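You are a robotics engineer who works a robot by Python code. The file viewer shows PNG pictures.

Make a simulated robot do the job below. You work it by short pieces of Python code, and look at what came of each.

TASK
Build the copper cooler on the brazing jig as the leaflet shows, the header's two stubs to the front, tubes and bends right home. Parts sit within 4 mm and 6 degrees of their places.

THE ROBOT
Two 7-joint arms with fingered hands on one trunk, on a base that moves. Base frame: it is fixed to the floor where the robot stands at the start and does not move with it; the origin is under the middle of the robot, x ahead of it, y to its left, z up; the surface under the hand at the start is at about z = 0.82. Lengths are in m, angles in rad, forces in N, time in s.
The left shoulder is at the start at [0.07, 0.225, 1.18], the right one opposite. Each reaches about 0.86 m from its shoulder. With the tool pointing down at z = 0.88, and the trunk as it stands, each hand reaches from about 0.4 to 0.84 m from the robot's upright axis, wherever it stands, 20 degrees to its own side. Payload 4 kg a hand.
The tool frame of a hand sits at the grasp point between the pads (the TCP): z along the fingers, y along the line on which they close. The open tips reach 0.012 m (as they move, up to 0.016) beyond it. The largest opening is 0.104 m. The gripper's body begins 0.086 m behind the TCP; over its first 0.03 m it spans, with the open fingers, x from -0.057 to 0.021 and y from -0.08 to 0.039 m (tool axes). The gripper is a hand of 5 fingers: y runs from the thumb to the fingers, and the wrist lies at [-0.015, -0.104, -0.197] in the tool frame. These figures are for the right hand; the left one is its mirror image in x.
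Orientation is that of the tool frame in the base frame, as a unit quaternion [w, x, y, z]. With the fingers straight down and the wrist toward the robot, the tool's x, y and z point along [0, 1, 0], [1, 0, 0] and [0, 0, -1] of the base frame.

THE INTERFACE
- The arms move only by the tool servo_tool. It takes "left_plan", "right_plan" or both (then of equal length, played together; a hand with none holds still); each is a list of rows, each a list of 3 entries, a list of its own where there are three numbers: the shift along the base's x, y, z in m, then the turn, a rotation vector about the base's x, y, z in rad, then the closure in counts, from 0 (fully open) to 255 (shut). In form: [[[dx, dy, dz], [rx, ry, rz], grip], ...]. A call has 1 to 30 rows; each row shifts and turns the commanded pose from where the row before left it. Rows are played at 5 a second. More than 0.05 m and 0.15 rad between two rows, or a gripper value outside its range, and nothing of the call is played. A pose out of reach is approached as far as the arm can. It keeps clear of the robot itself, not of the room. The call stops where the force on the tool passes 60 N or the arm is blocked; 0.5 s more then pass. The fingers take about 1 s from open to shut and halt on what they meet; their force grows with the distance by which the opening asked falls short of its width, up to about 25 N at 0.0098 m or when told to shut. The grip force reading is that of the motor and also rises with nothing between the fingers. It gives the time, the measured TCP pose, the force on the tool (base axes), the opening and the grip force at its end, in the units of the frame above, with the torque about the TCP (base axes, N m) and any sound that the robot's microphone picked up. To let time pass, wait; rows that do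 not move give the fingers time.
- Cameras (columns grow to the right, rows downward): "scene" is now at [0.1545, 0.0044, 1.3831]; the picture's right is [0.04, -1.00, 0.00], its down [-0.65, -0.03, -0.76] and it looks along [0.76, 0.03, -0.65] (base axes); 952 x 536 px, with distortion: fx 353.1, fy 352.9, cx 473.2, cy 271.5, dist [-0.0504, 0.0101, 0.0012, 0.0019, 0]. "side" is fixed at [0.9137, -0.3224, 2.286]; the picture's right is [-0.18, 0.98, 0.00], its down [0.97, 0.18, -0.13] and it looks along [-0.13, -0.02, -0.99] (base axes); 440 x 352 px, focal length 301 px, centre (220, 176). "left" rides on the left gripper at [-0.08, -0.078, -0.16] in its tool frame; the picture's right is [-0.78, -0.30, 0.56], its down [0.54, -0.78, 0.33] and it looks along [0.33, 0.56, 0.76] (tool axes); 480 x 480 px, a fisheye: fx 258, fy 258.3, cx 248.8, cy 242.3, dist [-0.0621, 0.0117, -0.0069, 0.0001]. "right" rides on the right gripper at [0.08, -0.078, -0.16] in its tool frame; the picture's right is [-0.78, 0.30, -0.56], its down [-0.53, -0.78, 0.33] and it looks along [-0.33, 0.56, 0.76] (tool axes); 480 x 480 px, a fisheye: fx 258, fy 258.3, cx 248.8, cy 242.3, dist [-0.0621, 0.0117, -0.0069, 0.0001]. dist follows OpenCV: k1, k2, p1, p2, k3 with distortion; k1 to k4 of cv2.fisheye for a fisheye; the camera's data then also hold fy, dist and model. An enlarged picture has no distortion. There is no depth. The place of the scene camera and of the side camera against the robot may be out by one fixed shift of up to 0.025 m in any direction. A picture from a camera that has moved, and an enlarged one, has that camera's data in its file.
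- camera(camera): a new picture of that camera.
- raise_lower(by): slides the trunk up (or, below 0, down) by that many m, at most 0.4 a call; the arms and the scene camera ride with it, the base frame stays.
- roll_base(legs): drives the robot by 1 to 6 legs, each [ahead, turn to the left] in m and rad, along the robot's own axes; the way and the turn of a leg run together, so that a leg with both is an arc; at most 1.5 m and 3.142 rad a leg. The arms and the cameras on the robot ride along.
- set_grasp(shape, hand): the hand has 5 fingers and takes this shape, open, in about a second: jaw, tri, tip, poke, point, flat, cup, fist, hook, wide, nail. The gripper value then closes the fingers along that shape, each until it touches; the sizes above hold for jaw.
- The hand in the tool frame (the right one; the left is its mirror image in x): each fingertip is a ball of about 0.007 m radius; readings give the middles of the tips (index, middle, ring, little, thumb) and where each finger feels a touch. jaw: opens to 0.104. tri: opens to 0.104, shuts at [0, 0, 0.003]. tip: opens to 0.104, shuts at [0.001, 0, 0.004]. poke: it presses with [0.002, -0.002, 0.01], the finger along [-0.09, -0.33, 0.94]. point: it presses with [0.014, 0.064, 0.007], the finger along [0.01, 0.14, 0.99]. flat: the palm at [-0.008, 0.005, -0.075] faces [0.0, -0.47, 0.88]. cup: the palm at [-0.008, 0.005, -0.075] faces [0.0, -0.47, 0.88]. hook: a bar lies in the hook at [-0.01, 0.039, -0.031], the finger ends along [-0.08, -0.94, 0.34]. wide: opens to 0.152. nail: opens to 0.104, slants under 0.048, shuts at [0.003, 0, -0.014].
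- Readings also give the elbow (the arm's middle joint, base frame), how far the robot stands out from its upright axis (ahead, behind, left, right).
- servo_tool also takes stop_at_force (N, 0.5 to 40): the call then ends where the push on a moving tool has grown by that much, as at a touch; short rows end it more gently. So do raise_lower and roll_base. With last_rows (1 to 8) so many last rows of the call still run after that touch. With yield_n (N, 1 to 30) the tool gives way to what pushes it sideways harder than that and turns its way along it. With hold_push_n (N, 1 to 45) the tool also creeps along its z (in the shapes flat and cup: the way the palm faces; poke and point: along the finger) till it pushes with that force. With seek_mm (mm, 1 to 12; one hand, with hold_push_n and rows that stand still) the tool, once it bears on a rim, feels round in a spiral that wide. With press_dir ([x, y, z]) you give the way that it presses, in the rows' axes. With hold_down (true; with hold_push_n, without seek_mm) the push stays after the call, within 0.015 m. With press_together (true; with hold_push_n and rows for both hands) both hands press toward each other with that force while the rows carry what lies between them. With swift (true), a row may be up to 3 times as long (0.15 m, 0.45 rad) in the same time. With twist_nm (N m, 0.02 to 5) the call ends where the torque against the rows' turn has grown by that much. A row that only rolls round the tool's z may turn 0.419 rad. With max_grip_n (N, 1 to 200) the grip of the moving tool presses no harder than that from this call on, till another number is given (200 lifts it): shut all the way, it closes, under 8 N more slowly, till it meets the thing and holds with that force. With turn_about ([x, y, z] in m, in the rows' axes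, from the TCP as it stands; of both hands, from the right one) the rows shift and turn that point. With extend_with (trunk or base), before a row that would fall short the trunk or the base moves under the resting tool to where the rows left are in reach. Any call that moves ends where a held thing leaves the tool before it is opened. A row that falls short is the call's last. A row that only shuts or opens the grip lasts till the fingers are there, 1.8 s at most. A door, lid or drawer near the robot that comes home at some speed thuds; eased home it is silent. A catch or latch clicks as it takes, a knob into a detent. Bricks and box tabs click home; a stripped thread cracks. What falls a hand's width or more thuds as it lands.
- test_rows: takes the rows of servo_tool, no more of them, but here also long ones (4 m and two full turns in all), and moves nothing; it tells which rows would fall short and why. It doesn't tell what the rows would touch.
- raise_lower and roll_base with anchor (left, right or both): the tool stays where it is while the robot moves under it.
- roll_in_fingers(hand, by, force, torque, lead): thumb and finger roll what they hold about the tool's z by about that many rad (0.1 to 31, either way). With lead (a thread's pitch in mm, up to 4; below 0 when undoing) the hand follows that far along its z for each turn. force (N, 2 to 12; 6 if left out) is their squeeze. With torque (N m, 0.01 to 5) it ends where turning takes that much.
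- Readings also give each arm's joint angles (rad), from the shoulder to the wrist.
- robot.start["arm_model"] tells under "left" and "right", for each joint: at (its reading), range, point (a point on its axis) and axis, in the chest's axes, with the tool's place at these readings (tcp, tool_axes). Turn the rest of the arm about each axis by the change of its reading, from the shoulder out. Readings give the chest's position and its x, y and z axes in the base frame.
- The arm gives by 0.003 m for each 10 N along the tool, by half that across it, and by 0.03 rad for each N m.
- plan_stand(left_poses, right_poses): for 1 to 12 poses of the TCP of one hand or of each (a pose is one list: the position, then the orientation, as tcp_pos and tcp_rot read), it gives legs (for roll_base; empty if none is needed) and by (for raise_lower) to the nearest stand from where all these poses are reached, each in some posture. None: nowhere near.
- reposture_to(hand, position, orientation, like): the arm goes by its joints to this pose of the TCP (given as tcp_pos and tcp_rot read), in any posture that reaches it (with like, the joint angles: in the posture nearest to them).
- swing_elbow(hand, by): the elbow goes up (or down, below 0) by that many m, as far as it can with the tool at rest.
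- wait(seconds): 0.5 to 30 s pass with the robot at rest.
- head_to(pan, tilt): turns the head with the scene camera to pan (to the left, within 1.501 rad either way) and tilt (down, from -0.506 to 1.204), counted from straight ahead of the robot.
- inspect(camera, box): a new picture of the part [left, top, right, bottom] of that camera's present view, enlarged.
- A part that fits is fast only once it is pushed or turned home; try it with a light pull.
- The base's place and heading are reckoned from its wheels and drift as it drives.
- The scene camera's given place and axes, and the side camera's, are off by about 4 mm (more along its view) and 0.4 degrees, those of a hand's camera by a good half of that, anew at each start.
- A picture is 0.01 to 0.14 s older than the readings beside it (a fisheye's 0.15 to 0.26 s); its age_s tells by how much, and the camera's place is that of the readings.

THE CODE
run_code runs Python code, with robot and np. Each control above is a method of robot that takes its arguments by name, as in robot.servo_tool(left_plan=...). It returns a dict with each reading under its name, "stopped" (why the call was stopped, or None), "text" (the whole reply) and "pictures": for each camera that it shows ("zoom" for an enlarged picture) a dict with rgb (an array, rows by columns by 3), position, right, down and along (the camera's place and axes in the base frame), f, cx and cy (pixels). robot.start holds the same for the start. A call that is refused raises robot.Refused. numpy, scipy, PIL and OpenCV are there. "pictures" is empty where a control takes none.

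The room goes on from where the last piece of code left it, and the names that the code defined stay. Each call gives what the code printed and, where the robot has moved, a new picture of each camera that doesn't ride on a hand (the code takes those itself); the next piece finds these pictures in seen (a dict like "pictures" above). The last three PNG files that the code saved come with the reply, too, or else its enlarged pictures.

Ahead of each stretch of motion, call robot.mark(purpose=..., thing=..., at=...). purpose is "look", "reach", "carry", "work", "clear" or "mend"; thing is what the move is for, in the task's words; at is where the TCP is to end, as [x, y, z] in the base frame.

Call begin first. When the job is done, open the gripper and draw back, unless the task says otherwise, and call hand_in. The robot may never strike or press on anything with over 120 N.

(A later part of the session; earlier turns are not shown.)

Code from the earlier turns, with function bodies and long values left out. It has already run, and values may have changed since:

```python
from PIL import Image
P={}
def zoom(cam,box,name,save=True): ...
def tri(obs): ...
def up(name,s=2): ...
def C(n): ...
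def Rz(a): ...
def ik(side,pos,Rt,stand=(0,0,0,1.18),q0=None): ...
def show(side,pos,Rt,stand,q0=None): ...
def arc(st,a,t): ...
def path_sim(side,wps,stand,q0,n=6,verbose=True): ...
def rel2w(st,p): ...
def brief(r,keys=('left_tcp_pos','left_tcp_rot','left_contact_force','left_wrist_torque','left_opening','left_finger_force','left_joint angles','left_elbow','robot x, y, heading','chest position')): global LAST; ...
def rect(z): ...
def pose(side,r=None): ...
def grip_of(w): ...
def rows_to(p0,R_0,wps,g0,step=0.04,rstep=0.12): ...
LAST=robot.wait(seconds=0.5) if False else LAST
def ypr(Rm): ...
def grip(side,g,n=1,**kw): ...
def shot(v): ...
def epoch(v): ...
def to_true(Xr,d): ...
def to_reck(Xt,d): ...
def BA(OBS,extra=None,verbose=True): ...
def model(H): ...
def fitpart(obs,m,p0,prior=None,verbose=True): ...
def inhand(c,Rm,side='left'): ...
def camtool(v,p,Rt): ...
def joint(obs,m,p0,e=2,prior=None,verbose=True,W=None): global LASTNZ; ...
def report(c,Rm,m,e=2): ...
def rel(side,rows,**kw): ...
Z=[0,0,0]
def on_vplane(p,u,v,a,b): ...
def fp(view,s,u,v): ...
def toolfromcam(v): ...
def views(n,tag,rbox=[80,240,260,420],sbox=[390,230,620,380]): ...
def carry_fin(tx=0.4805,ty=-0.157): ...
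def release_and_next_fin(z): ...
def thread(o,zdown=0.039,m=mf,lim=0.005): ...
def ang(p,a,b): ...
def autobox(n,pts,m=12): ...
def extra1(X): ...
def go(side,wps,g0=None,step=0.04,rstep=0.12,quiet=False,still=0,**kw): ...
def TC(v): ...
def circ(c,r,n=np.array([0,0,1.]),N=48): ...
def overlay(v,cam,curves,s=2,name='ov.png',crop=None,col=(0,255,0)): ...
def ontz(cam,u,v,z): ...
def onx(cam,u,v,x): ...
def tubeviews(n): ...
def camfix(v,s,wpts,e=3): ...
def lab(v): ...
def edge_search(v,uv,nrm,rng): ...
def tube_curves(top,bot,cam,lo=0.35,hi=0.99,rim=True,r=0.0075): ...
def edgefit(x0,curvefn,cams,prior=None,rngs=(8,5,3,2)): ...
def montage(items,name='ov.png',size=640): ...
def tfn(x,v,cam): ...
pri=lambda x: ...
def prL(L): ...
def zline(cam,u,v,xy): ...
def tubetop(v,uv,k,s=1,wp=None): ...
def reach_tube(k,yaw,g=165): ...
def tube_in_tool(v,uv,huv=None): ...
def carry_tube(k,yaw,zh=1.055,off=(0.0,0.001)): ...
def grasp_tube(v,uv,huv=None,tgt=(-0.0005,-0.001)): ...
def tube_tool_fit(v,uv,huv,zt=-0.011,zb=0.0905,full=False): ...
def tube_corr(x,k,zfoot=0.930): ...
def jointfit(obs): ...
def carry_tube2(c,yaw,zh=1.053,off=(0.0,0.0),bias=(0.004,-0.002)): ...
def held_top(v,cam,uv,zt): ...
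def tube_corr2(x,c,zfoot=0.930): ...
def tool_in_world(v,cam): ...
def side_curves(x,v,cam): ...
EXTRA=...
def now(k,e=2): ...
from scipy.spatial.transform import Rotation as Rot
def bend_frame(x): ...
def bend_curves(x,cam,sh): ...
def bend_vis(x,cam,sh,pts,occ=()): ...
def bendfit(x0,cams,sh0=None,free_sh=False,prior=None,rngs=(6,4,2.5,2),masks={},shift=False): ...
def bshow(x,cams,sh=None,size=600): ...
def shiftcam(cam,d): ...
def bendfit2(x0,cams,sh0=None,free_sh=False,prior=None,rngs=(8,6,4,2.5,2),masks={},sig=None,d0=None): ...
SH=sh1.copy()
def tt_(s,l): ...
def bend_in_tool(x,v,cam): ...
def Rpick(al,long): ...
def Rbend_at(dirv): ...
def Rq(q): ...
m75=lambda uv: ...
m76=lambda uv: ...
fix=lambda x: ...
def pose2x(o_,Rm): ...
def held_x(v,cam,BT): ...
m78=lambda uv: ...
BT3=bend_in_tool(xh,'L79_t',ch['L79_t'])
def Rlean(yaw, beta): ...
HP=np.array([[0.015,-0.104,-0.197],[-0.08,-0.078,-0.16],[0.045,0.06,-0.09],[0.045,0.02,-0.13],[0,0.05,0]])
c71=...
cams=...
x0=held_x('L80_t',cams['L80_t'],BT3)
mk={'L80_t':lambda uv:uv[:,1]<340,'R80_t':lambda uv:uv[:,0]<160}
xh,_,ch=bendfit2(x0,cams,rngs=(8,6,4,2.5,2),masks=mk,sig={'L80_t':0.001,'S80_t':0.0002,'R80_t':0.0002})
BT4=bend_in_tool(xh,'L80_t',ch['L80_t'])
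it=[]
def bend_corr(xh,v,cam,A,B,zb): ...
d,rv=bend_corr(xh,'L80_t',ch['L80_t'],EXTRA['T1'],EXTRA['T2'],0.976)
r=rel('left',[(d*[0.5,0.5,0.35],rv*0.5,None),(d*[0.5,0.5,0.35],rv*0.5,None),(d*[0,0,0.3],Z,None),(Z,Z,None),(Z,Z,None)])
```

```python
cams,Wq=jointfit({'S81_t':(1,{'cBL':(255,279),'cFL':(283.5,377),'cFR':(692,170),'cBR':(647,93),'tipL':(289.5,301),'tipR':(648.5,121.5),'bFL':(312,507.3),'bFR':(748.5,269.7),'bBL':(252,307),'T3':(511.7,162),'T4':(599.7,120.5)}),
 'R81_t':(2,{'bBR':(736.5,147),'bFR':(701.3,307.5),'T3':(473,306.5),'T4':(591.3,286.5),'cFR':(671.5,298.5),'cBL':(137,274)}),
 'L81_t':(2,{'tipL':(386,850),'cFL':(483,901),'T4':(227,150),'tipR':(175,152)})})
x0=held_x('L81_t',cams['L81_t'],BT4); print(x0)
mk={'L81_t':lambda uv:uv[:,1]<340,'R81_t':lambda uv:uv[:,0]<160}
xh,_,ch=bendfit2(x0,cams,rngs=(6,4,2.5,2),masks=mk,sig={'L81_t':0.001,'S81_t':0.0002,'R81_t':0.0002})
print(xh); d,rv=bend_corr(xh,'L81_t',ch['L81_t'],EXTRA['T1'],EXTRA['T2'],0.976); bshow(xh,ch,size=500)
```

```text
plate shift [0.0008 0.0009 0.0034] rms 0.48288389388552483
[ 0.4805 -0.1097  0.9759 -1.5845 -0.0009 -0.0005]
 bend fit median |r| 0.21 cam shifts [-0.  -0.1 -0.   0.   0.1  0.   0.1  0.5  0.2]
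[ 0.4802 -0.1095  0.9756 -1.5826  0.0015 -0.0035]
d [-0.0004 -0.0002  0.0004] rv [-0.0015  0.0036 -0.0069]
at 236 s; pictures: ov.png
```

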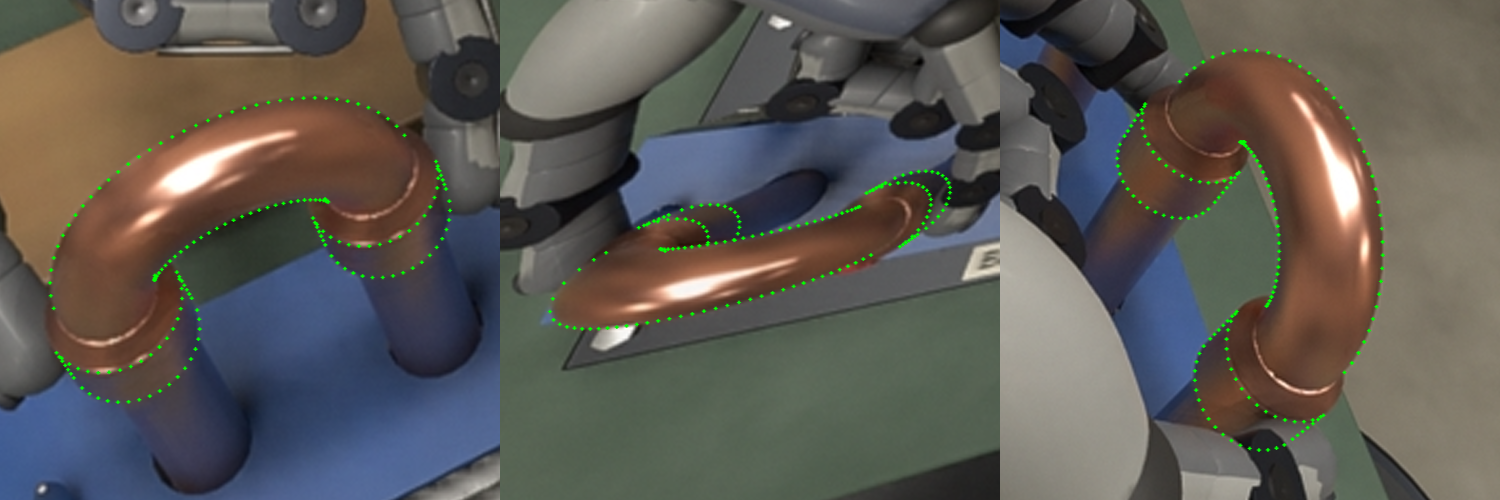

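```python
p,Rt=pose('left')
robot.mark(purpose='work',thing='bend',at=[p[0],p[1],p[2]-0.016])
r=rel('left',[([-0.0004,-0.0002,-0.002],rv,None)]+[([0,0,-0.002],Z,None)]*9,stop_at_force=3.5)
print(r.get('left_touch'),r['left_finger_force'])
tubeviews(82)
```

```text
stopped: stopped in row 10 (left hand): the force on the tool changed by as much as was asked; the commanded pose now lies on the row's line, as far along as the tool got | clock 238.6
  left_tcp_pos [0.4839, -0.1117, 0.9667]
  left_contact_force [-1.1, -0.4, 0.7]
  left_wrist_torque [-0.02, -0.02, -0.02]
  left_opening 0.0594
  >> left_touch: [[-0.0003, 0.0332, 0.0025], -, -, -, [-0.0012, -0.0307, 0.0036]]
  >> left joints allow a turn about the tool's z of: [1.396, -3.491]
  >> stopped in row 10 (left hand): the force on the tool changed by as much as was asked; the commanded pose now lies on the row's line, as far along as the tool got
  ypr [-1.6526 -0.0226 -1.033 ]
[[-0.0003, 0.0332, 0.0025], None, None, None, [-0.0012, -0.0307, 0.0036]] 11.8
at 239 s; pictures: scene, side, L82_t.png, S82_t.png, R82_t.png
```

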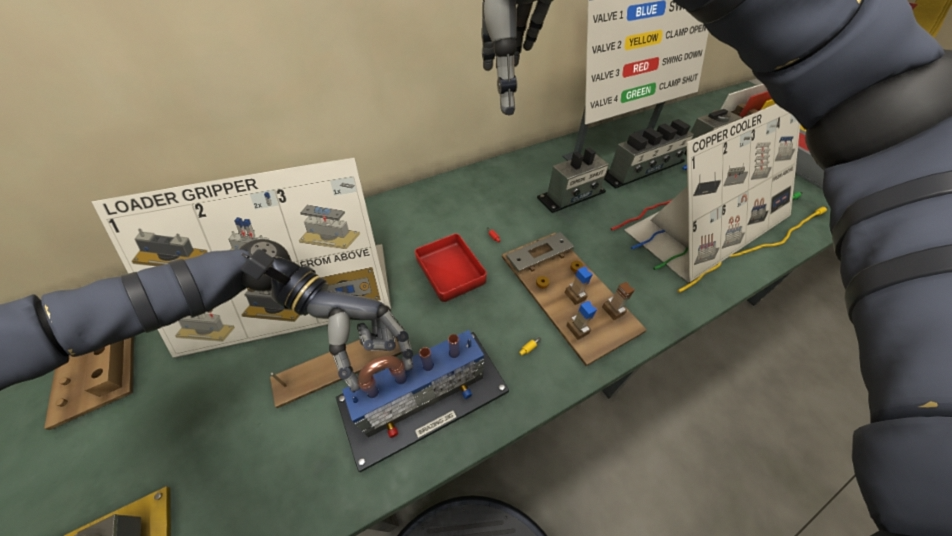

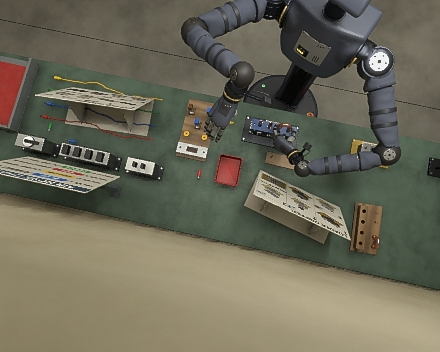

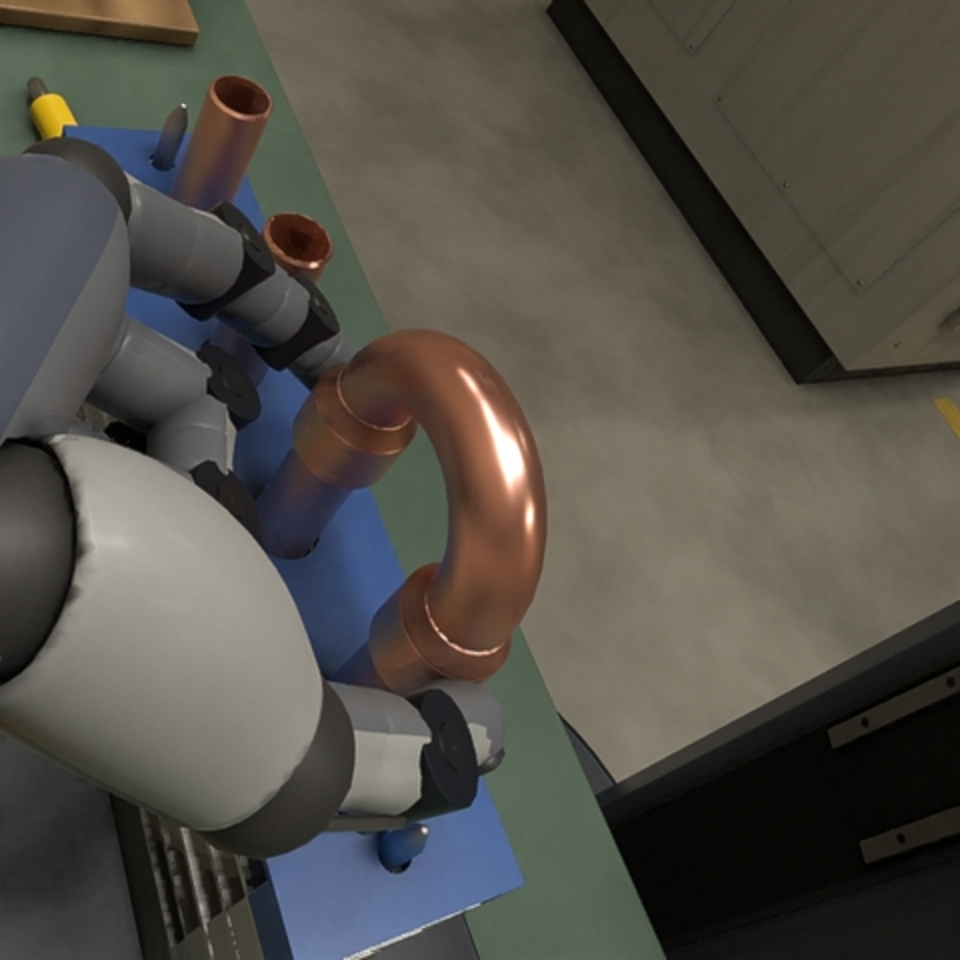

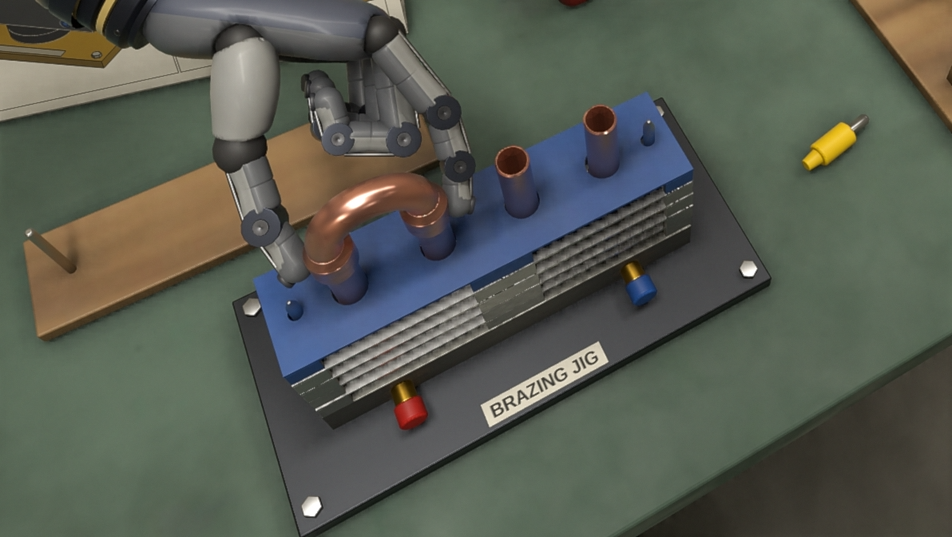

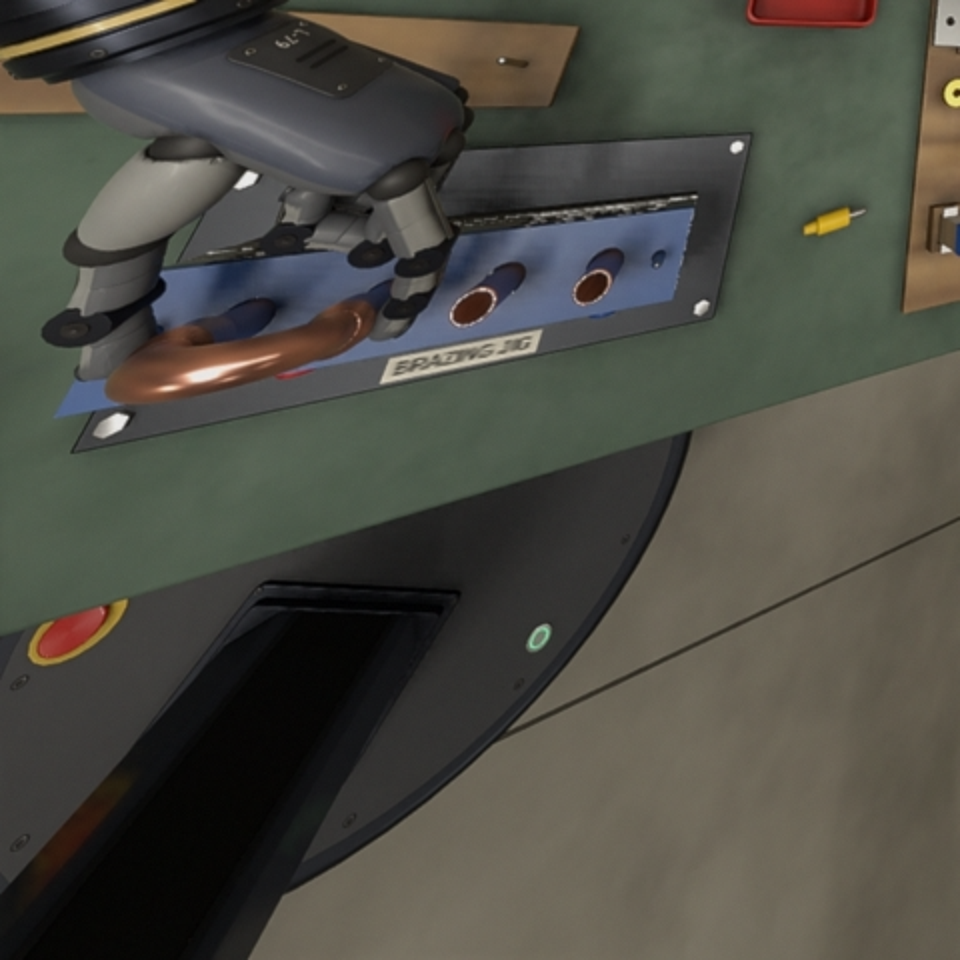

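```python
cams,Wq=jointfit({'S82_t':(1,{'cBL':(255,279),'cFL':(283.5,377),'cFR':(692,170),'cBR':(647,93),'tipL':(289.5,301),'tipR':(648.5,121.5),'bFL':(312,507.3),'bFR':(748.5,269.7),'bBL':(252,307),'T3':(511.7,162),'T4':(599.7,120.5)}),
 'R82_t':(2,{'bBR':(736.7,147.3),'bFR':(701.5,307.7),'T3':(473.3,307),'T4':(591.7,287),'cFR':(672,299),'cFL':(55,418),'bFL':(111,425)}),
 'L82_t':(2,{'tipL':(423,831),'cFL':(523,883),'T4':(240,97),'T3':(298,241),'tipR':(184,106)})})
x0=held_x('L82_t',cams['L82_t'],BT4); print(x0)
mk={'L82_t':lambda uv:uv[:,1]<340,'R82_t':lambda uv:uv[:,0]<180}
xh,_,ch=bendfit2(x0,cams,rngs=(6,4,2.5,2),masks=mk,sig={'L82_t':0.001,'S82_t':0.0002,'R82_t':0.0002})
print(xh,'base over plate',xh[2]-0.926); bshow(xh,ch,size=500); XB1=xh.copy()
```

```text
plate shift [0.0008 0.0007 0.0036] rms 0.4694577148423578
[ 0.4791 -0.1102  0.9584 -1.5937 -0.0028 -0.0012]
 bend fit median |r| 0.22 cam shifts [-0.  -0.  -0.   0.   0.   0.   0.5  0.3 -0.1]
[ 0.4791 -0.11    0.9591 -1.5817  0.0023 -0.0037] base over plate 0.03312671503361331
at 239 s; pictures: ov.png
```

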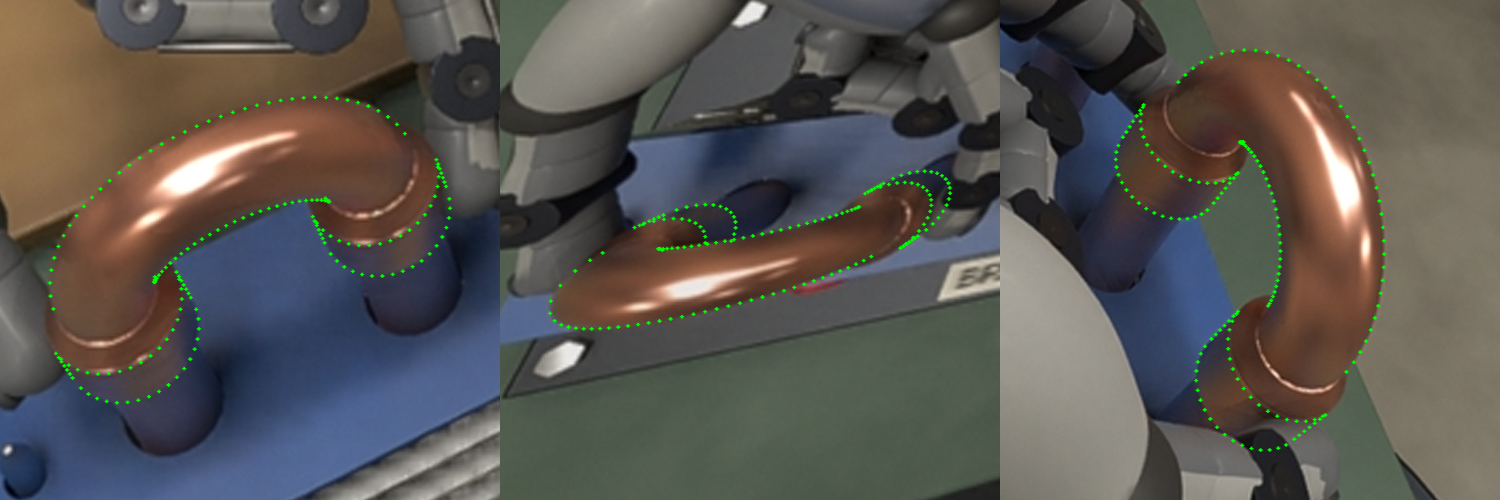

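```python
# far bend again, with the low views that give its height
cf_={'L72_t':C('L72_t'),'L74_t':C('L74_t'),'L78_t':C('L78_t'),'L66_t':C('L66_t'),'S74_b':C('S74_b')}
mk={'L78_t':lambda uv:(uv[:,0]<259.5-(335-uv[:,1])*0.389-3)&((uv[:,1]<98)|(uv[:,0]>128))}
xf3,_,cfs=bendfit2(np.r_[0.9055,0.4125,0.8315,0.022,0,0],cf_,prior=lambda x:x[4:6]/0.002,sig={'L72_t':0.001,'L74_t':0.001,'L78_t':0.001,'L66_t':0.001,'S74_b':0.002},rngs=(8,6,4,2.5,2),masks=mk)
print(xf3); bshow(xf3,cfs,size=380)
def leafdist(W):
    A_=np.array([0.778,0.2533,0.821]); B_=np.array([0.6718,-0.1601,0.821]); T_=np.array([0.92,0.2,1.086])
    s_,t_=np.meshgrid(np.linspace(0,1,40),np.linspace(0,1,30)); Q=A_+s_.reshape(-1,1)*(B_-A_)+t_.reshape(-1,1)*(T_-A_)
    return np.linalg.norm(W[:,None]-Q[None],axis=2).min(1)
def pathinfo(rows,p,Rt,every=2):
    q=p.copy(); Rc=Rt.copy()
    for i,(dd,rv,_) in enumerate(rows):
        q=q+dd; Rc=Rot.from_rotvec(rv).as_matrix()@Rc; W=q+HP@Rc.T
        if i%every==0 or i==len(rows)-1: print(i,np.round(q,3),'leaf',np.round(leafdist(W),2),'wrist',np.round(W[0],2),'sh %.3f'%np.linalg.norm(W[0]-[0.279,0.125,1.25]))
p,Rt=pose('left'); yawf=xf3[3]+np.pi/2; Rf=Rlean(yawf,np.radians(20)); Gf=np.array([xf3[0],xf3[1],xf3[2]+0.0395]); tf=Gf-Rf@[0,0,0.0036]
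wpsA=[(p-Rt[:,2]*0.02,None,72,0.02),(p-Rt[:,2]*0.045+[0,0,0.01],None,72,0.03),([0.61,0.0,1.03],Rlean(-1.1,np.radians(40)),100,0.045),([0.69,0.2,1.03],Rlean(-0.2,np.radians(25)),130,0.045),([0.80,0.37,0.985],Rlean(0.8,np.radians(20)),150,0.045),(tf-Rf[:,2]*0.028,Rf,150,0.04)]
rowsA=rows_to(p,Rt,wpsA,72,0.04,0.148); print(len(rowsA)); pathinfo(rowsA,p,Rt)
Rp2=Rlean(-0.018,np.radians(20))
wpsT=[(w[0],w[1],w[2],0.2) for w in wpsA]+[(tf-[0,0,0.003],Rf,150,0.2),(tf+[0,0,0.03],Rf,150,0.2),([0.80,0.36,0.98],Rlean(1.1,np.radians(20)),150,0.2),([0.70,0.12,1.04],Rlean(0.45,np.radians(20)),150,0.2),([0.60,-0.14,1.05],Rlean(0.05,np.radians(20)),150,0.2),([0.481,-0.198,1.03],Rp2,150,0.2),([0.481,-0.198,0.998],Rp2,150,0.2)]
rowsT=rows_to(p,Rt,wpsT,72,0.2,0.6); print(len(rowsT))
print(robot.test_rows(left_plan=rowsT)['text'][:500])
```

```text
bend fit median |r| 0.16 cam shifts [ 0.1 -0.1  0.3 -0.5  0.2 -0.3 -0.3 -0.1 -0.5  0.8 -0.   0.5 -0.1  0.1
  0.4]
[ 0.905   0.4137  0.832   0.0236 -0.0003  0.0004]
28
0 [ 0.501 -0.113  0.977] leaf [0.14 0.23 0.14 0.13 0.23] wrist [ 0.69 -0.03  1.07] sh 0.471
2 [ 0.522 -0.115  1.   ] leaf [0.13 0.23 0.14 0.12 0.22] wrist [ 0.71 -0.03  1.09] sh 0.482
4 [ 0.557 -0.069  1.012] leaf [0.17 0.26 0.12 0.12 0.19] wrist [0.71 0.05 1.13] sh 0.450
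6 [ 0.592 -0.023  1.024] leaf [0.21 0.28 0.12 0.13 0.17] wrist [0.69 0.12 1.16] sh 0.425
8 [0.621 0.029 1.03 ] leaf [0.25 0.3  0.12 0.14 0.15] wrist [0.67 0.19 1.18] sh 0.406
10 [0.644 0.086 1.03 ] leaf [0.29 0.32 0.12 0.16 0.14] wrist [0.65 0.24 1.19] sh 0.393
12 [0.667 0.143 1.03 ] leaf [0.32 0.32 0.13 0.18 0.13] wrist [0.63 0.28 1.2 ] sh 0.385
14 [0.69 0.2  1.03] leaf [0.35 0.32 0.15 0.2  0.12] wrist [0.61 0.32 1.2 ] sh 0.383
16 [0.721 0.249 1.017] leaf [0.34 0.29 0.17 0.22 0.1 ] wrist [0.61 0.33 1.19] sh 0.396
18 [0.753 0.297 1.004] leaf [0.33 0.26 0.21 0.24 0.11] wrist [0.63 0.34 1.18] sh 0.415
20 [0.784 0.346 0.991] leaf [0.31 0.22 0.25 0.26 0.16] wrist [0.65 0.35 1.17] sh 0.442
22 [0.816 0.377 0.971] leaf [0.27 0.18 0.26 0.27 0.19] wrist [0.69 0.34 1.15] sh 0.474
24 [0.847 0.392 0.943] leaf [0.21 0.14 0.26 0.25 0.21] wrist [0.73 0.32 1.12] sh 0.512
26 [0.878 0.406 0.915] leaf [0.16 0.13 0.25 0.23 0.23] wrist [0.79 0.31 1.1 ] sh 0.562
27 [0.894 0.413 0.901] leaf [0.13 0.13 0.24 0.22 0.24] wrist [0.82 0.31 1.08] sh 0.591
19
every row is in reach
left fingertips at the last pose, as now bent (base frame): [[0.518, -0.2, 0.994], [0.478, -0.169, 1.05], [0.477, -0.152, 1.052], [0.476, -0.139, 1.051], [0.445, -0.199, 0.995]]
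at 239 s; pictures: scene, side, ov.png
```

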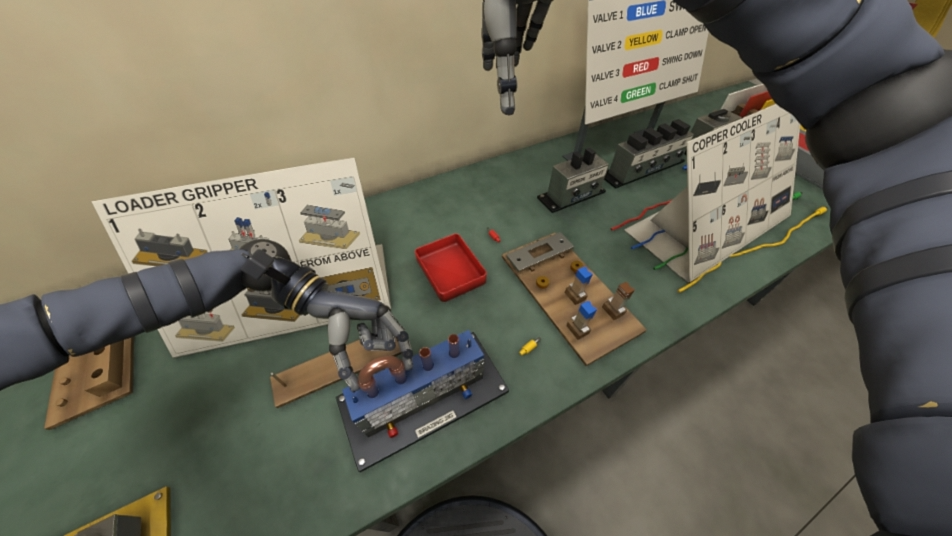

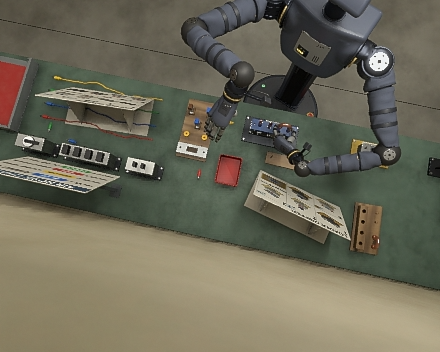

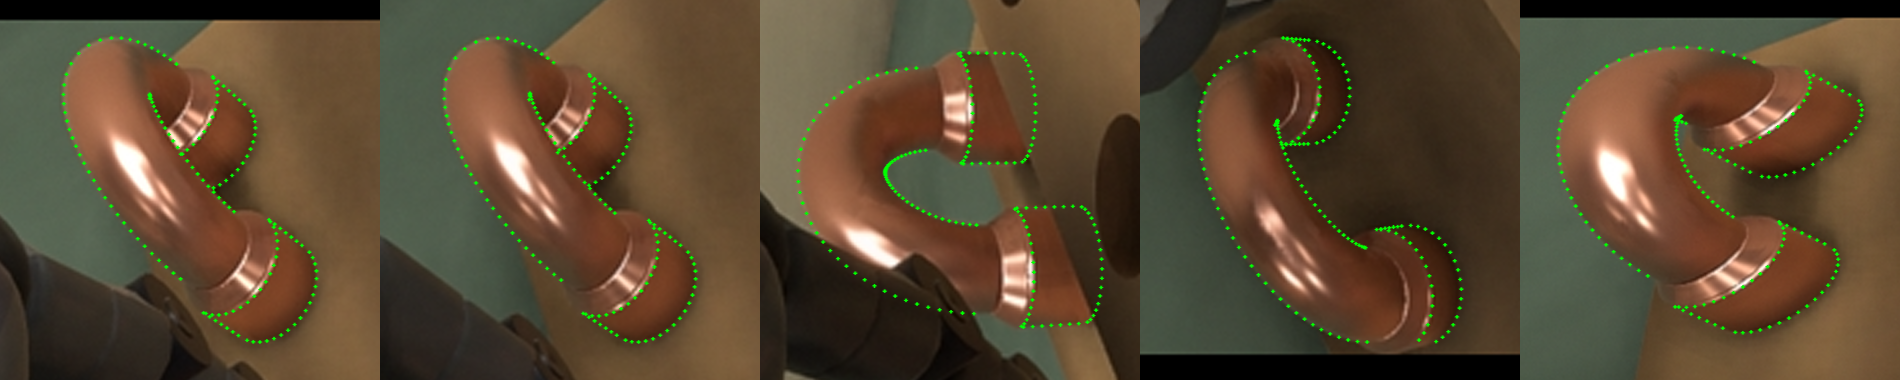

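```python
p,Rt=pose('left')
robot.mark(purpose='clear',thing='bend',at=list(map(float,p-Rt[:,2]*0.045)))
dz_=-Rt[:,2]
r=rel('left',[(Z,Z,72),(dz_*0.015,Z,72),(dz_*0.022+[0,0,0.005],Z,72)])
assert r['stopped'] is None and 'left_touch' not in r
robot.mark(purpose='reach',thing='bend',at=list(map(float,tf)))
r=go('left',wpsA[2:],still=2,rstep=0.148)
print(r['left_fingertips'])
zoom('left',[170,170,370,370],'L83_t',False);up('L83_t')
zoom('scene',[0,290,120,410],'S83_b')
zoom('scene',[310,300,520,470],'S83_t'); zoom('right',[0,300,130,430],'R83_t',False)
```

```text
stopped: None | clock 240.3
  left_tcp_pos [0.5157, -0.1163, 0.9918]
  left_contact_force [-0.7, 0.1, 0.5]
  left_wrist_torque [0.02, -0.03, 0.06]
  left_opening 0.0765
  >> left joints allow a turn about the tool's z of: [1.222, -3.316]
  ypr [-1.6501 -0.0263 -1.0331]
stopped: None | clock 246.0
  left_tcp_pos [0.8943, 0.4151, 0.9003]
  left_contact_force [-0.5, -0.2, -0.7]
  left_wrist_torque [0.01, 0.0, -0.01]
  left_opening 0.043
  left_finger_force 0.0
  left_joint angles [1.175, 1.147, -1.564, 0.922, 0.867, -1.134, 2.208]
  left_elbow [0.5279, 0.3365, 1.1918]
  chest position [0.1252, -0.0542, 1.2524]
  >> left_mean force: [0.03, -0.01, -0.31]
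  >> right_mean force: [0.16, -0.12, 0.24]
  >> left joints allow a turn about the tool's z of: [2.269, -0.524]
  ypr [ 1.5958  0.0037 -0.354 ]
[[0.0008, 0.0289, 0.0042], [0.009, -0.0039, -0.0469], [0.0247, -0.0072, -0.055], [0.036, -0.0078, -0.0621], [0.0002, -0.0277, 0.0041]]
at 246 s; pictures: scene, side, L83_t.png, S83_b.png, S83_t.png
```

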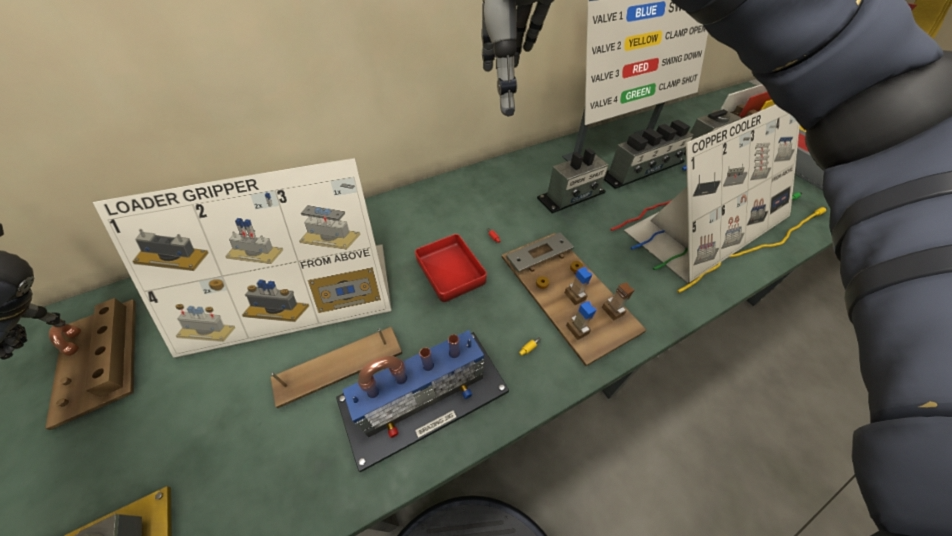

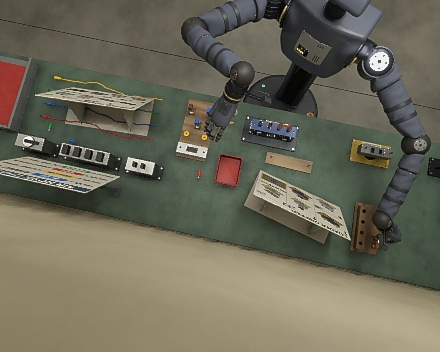

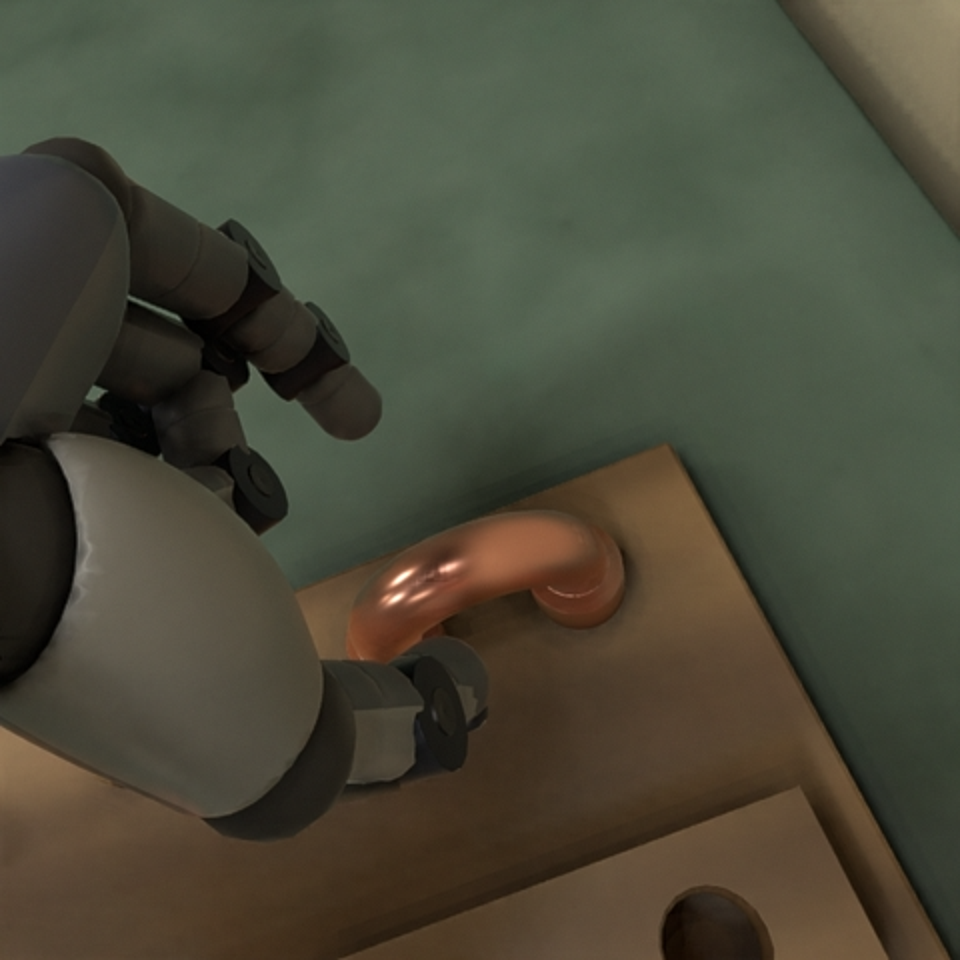

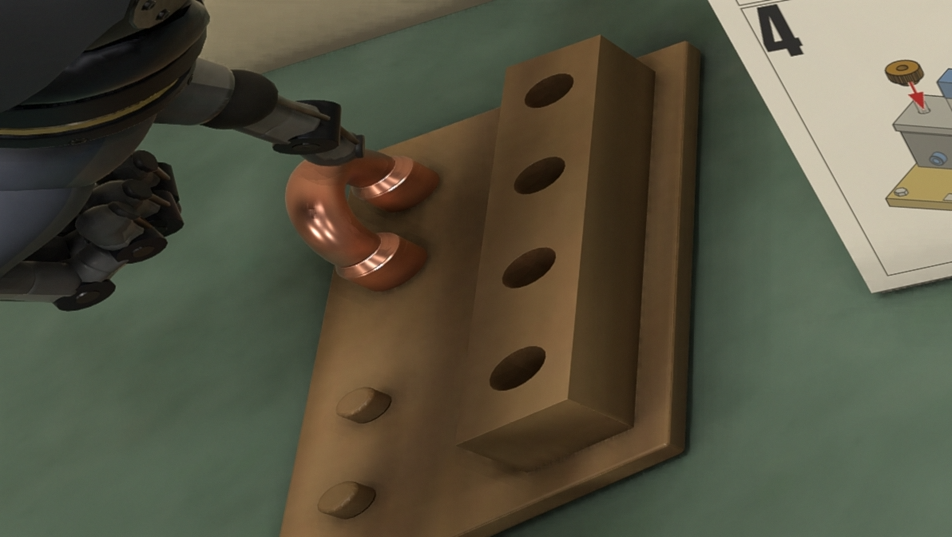

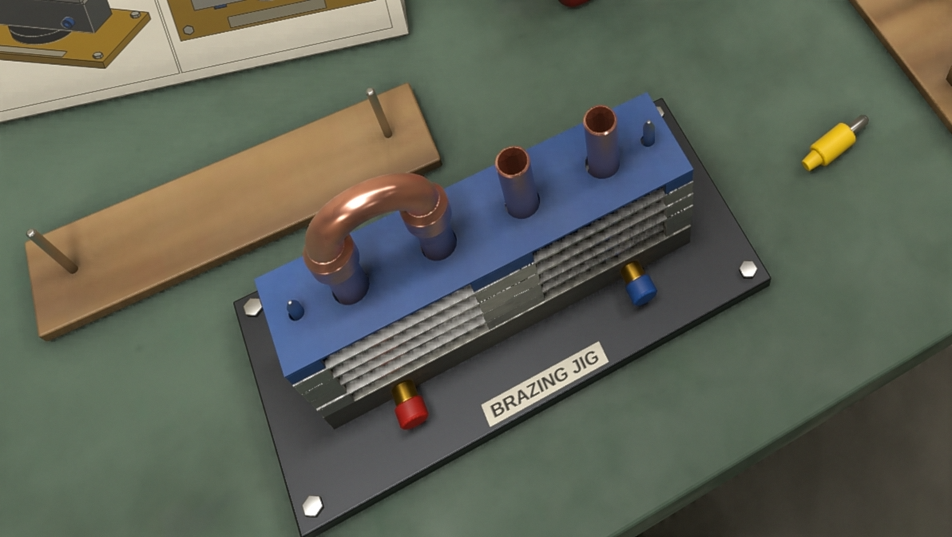

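```python
c83=C('L83_t'); s83=C('S83_b')
fix=lambda x:(x[:6]-xf3)/0.00005
mk={'L83_t':lambda uv:~((uv[:,1]>315)&(uv[:,0]>195)&(uv[:,0]<245))&(uv[:,1]<328),'S83_b':lambda uv:(uv[:,1]>170)|(uv[:,0]>372)}
_,_,cc=bendfit2(xf3,{'L83_t':c83,'S83_b':s83},prior=fix,sig={'L83_t':0.0015,'S83_b':0.002},rngs=(10,8,6,4,2.5,2),masks=mk)
pw,Rw=tool_in_world('L83_t',cc['L83_t']); print(pw,pose('left')[0],'arch top in tool',Rw.T@(Gf-pw))
tips=pw+np.array(LAST['left_fingertips'])[[0,4]]@Rw.T
it=[]
for v,c in cc.items():
    pts=np.vstack(bend_curves(xf3,c,SH)); cu=[pts[bend_vis(xf3,c,SH,pts)]]
    for w in tips: cu.append(circ(w,0.007,n=w-c['position'],N=30))
    it.append((v,c,cu))
montage(it,size=800)
zoom('left',[100,280,300,480],'L83_w',False);up('L83_w')
```

```text
bend fit median |r| 0.18 cam shifts [ 1.7  1.7  0.1 -0.   0.1  0.3]
[0.8956 0.4161 0.9   ] [0.8943 0.4151 0.9003] arch top in tool [ 0.0011 -0.0027  0.0299]
at 246 s; pictures: ov.png, L83_w.png
```

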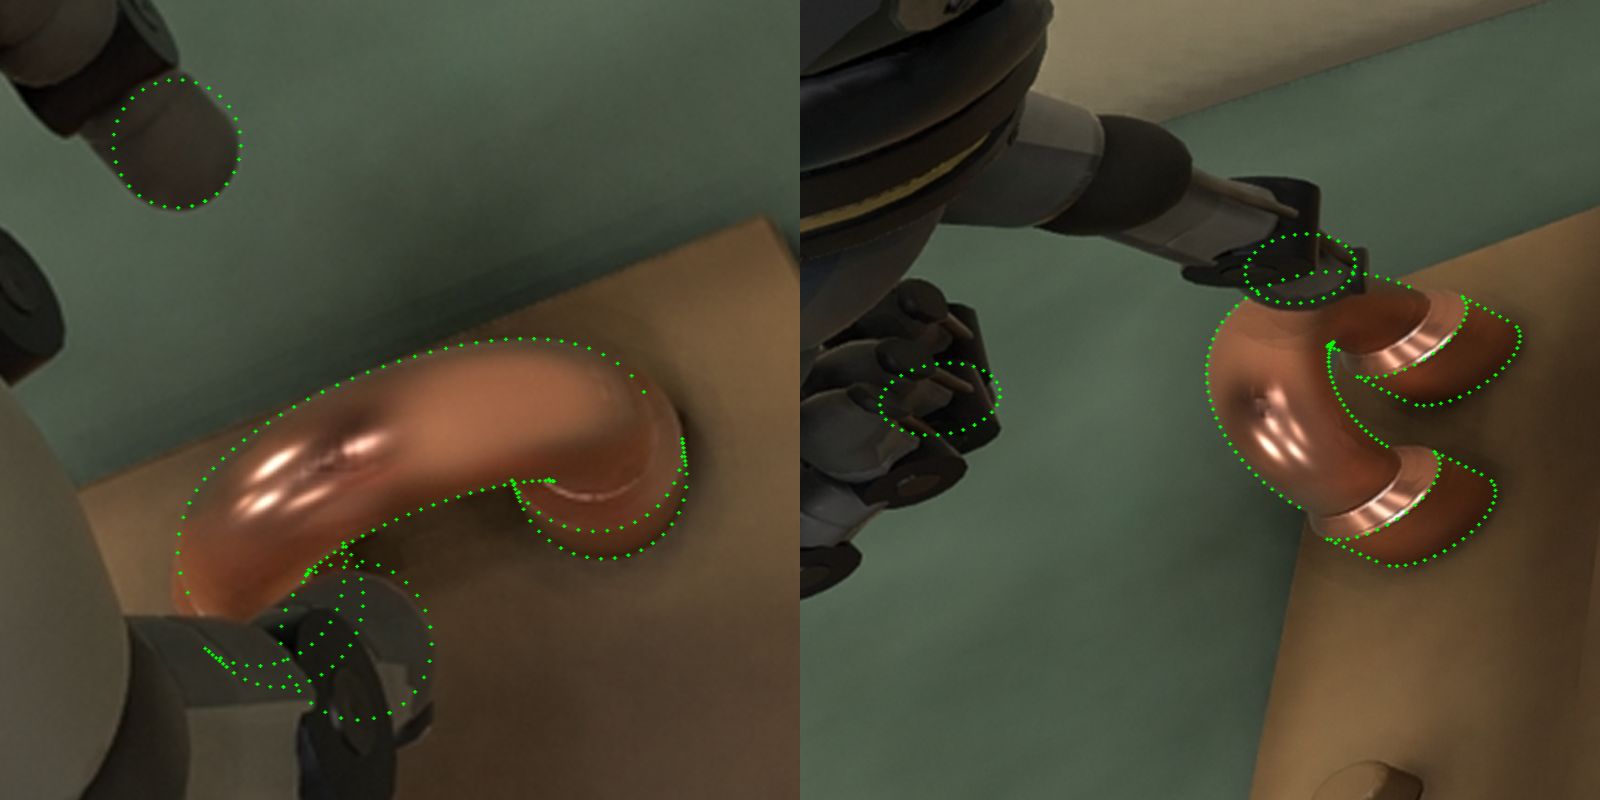

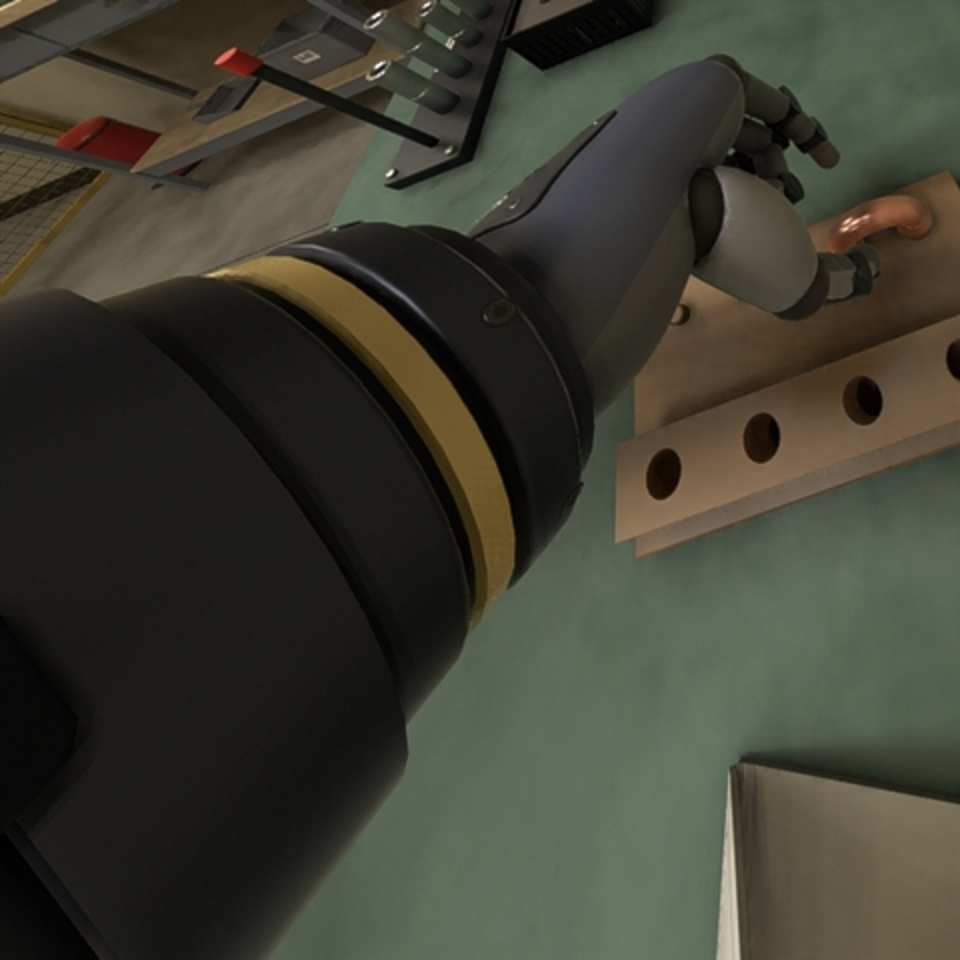

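```python
d=Rw@(Rw.T@(Gf-pw)-[0,0,0.003]); print(d)
r=rel('left',[(d*[0.4,0.7,0.4],Z,160),(d*[0.35,0.3,0.35],Z,172),(d*[0.17,0,0.17],Z,182),(d*[0.08,0,0.08],Z,186),(Z,Z,186),(Z,Z,186)])
print(r['left_fingertips'],r.get('left_touch'))
zoom('left',[170,170,370,370],'L84_t',False);up('L84_t')
zoom('scene',[10,300,100,370],'S84_b')
```

```text
[ 0.0083 -0.0024 -0.0256]
stopped: None | clock 247.7
  left_tcp_pos [0.9022, 0.4133, 0.8737]
  left_contact_force [0.1, -0.3, -0.1]
  left_wrist_torque [0.0, 0.02, 0.03]
  left_opening 0.0268
  >> left_mean force: [0.22, 0.12, -0.33]
  >> right_mean force: [-0.13, -0.32, 0.35]
  >> left joints allow a turn about the tool's z of: [2.094, -0.349]
  ypr [ 1.5919  0.0044 -0.3521]
[[-0.0001, 0.0213, 0.004], [0.009, -0.0039, -0.0469], [0.0247, -0.0072, -0.055], [0.036, -0.0078, -0.0621], [0.0001, -0.0207, 0.0035]] None
at 248 s; pictures: scene, side, L84_t.png, S84_b.png
```

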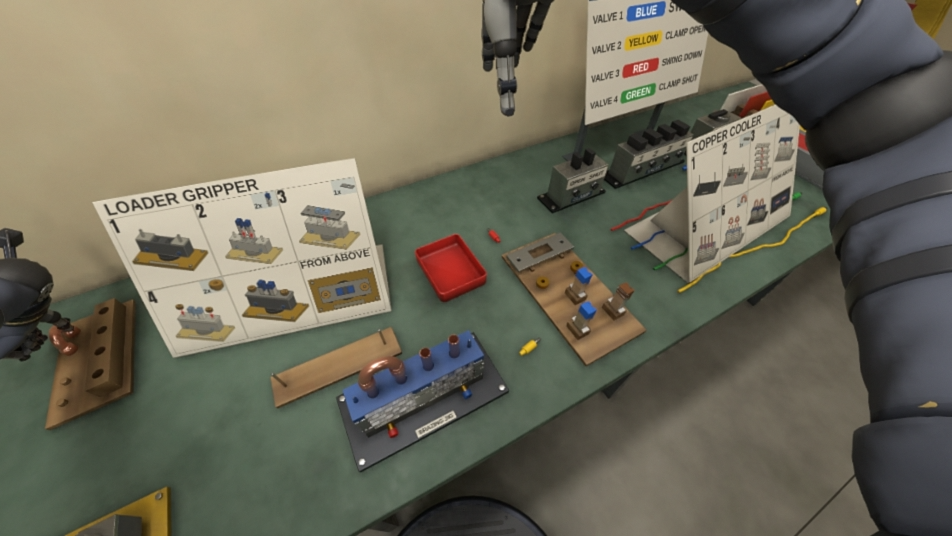

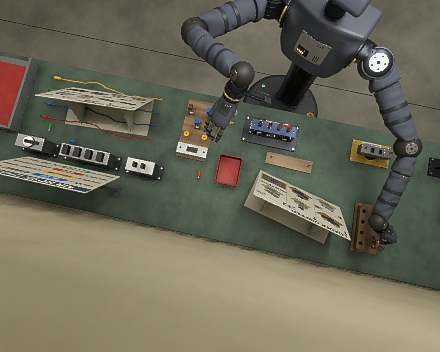

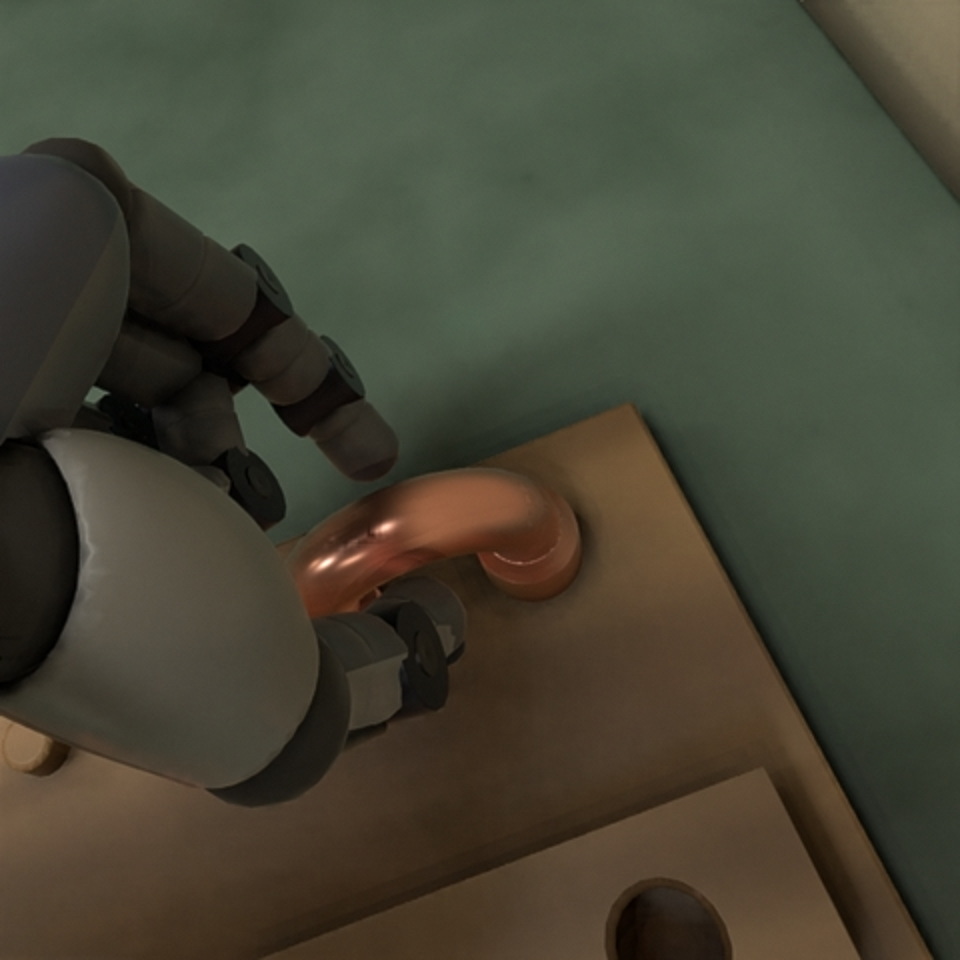

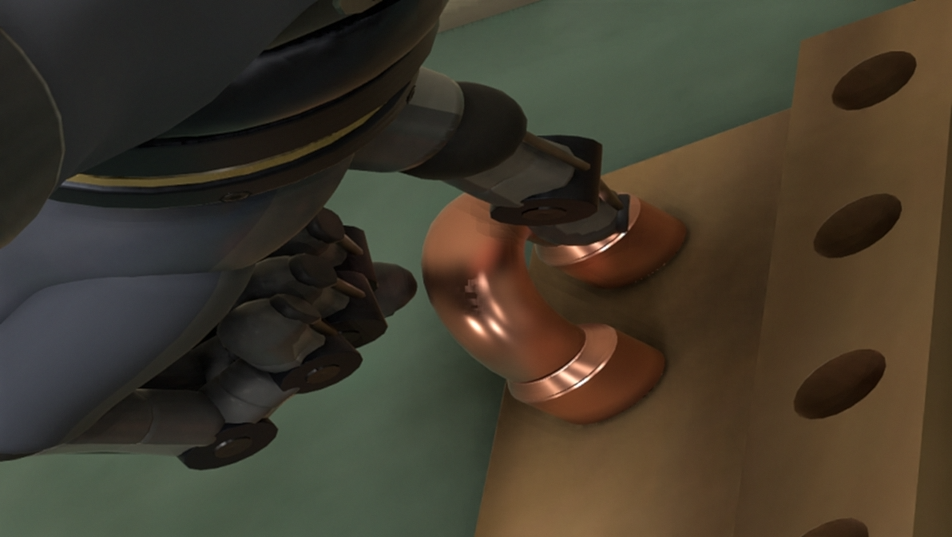

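```python
c84=C('L84_t'); s84=C('S84_b')
mk={'L84_t':lambda uv:~((uv[:,1]>283)&(uv[:,0]>180)&(uv[:,0]<236))&(uv[:,1]<304)&(uv[:,0]>152),'S84_b':lambda uv:(uv[:,1]>252)|(uv[:,0]>645)|(uv[:,0]<460)}
_,_,cc=bendfit2(xf3,{'L84_t':c84,'S84_b':s84},prior=fix,sig={'L84_t':0.0015,'S84_b':0.002},rngs=(10,8,6,4,2.5,2),masks=mk,d0={'L84_t':np.array([0.0015,0.0015,0])})
pw,Rw=tool_in_world('L84_t',cc['L84_t']); print(pw,pose('left')[0],'arch top in tool',Rw.T@(Gf-pw))
tips=pw+np.array(LAST['left_fingertips'])[[0,4]]@Rw.T; print('tips - arch top',tips-Gf)
print('index by triangulation',tri([(cc['L84_t'],366/2,448/2),(cc['S84_b'],378,288)])[0]-Gf)
it=[]
for v,c in cc.items():
    pts=np.vstack(bend_curves(xf3,c,SH)); cu=[pts[bend_vis(xf3,c,SH,pts)]]
    for w in tips: cu.append(circ(w,0.007,n=w-c['position'],N=30))
    it.append((v,c,cu))
montage(it,size=800)
```

```text
bend fit median |r| 0.20 cam shifts [ 2.2  1.6  0.2 -0.3 -0.1  0.5]
[0.9033 0.4137 0.8753] [0.9022 0.4133 0.8737] arch top in tool [-0.0003 -0.0001  0.0041]
tips - arch top [[-0.0007  0.0214  0.0002]
 [-0.0001 -0.0206  0.0004]]
index by triangulation [-0.0014  0.0196 -0.0019]
at 248 s; pictures: ov.png
```

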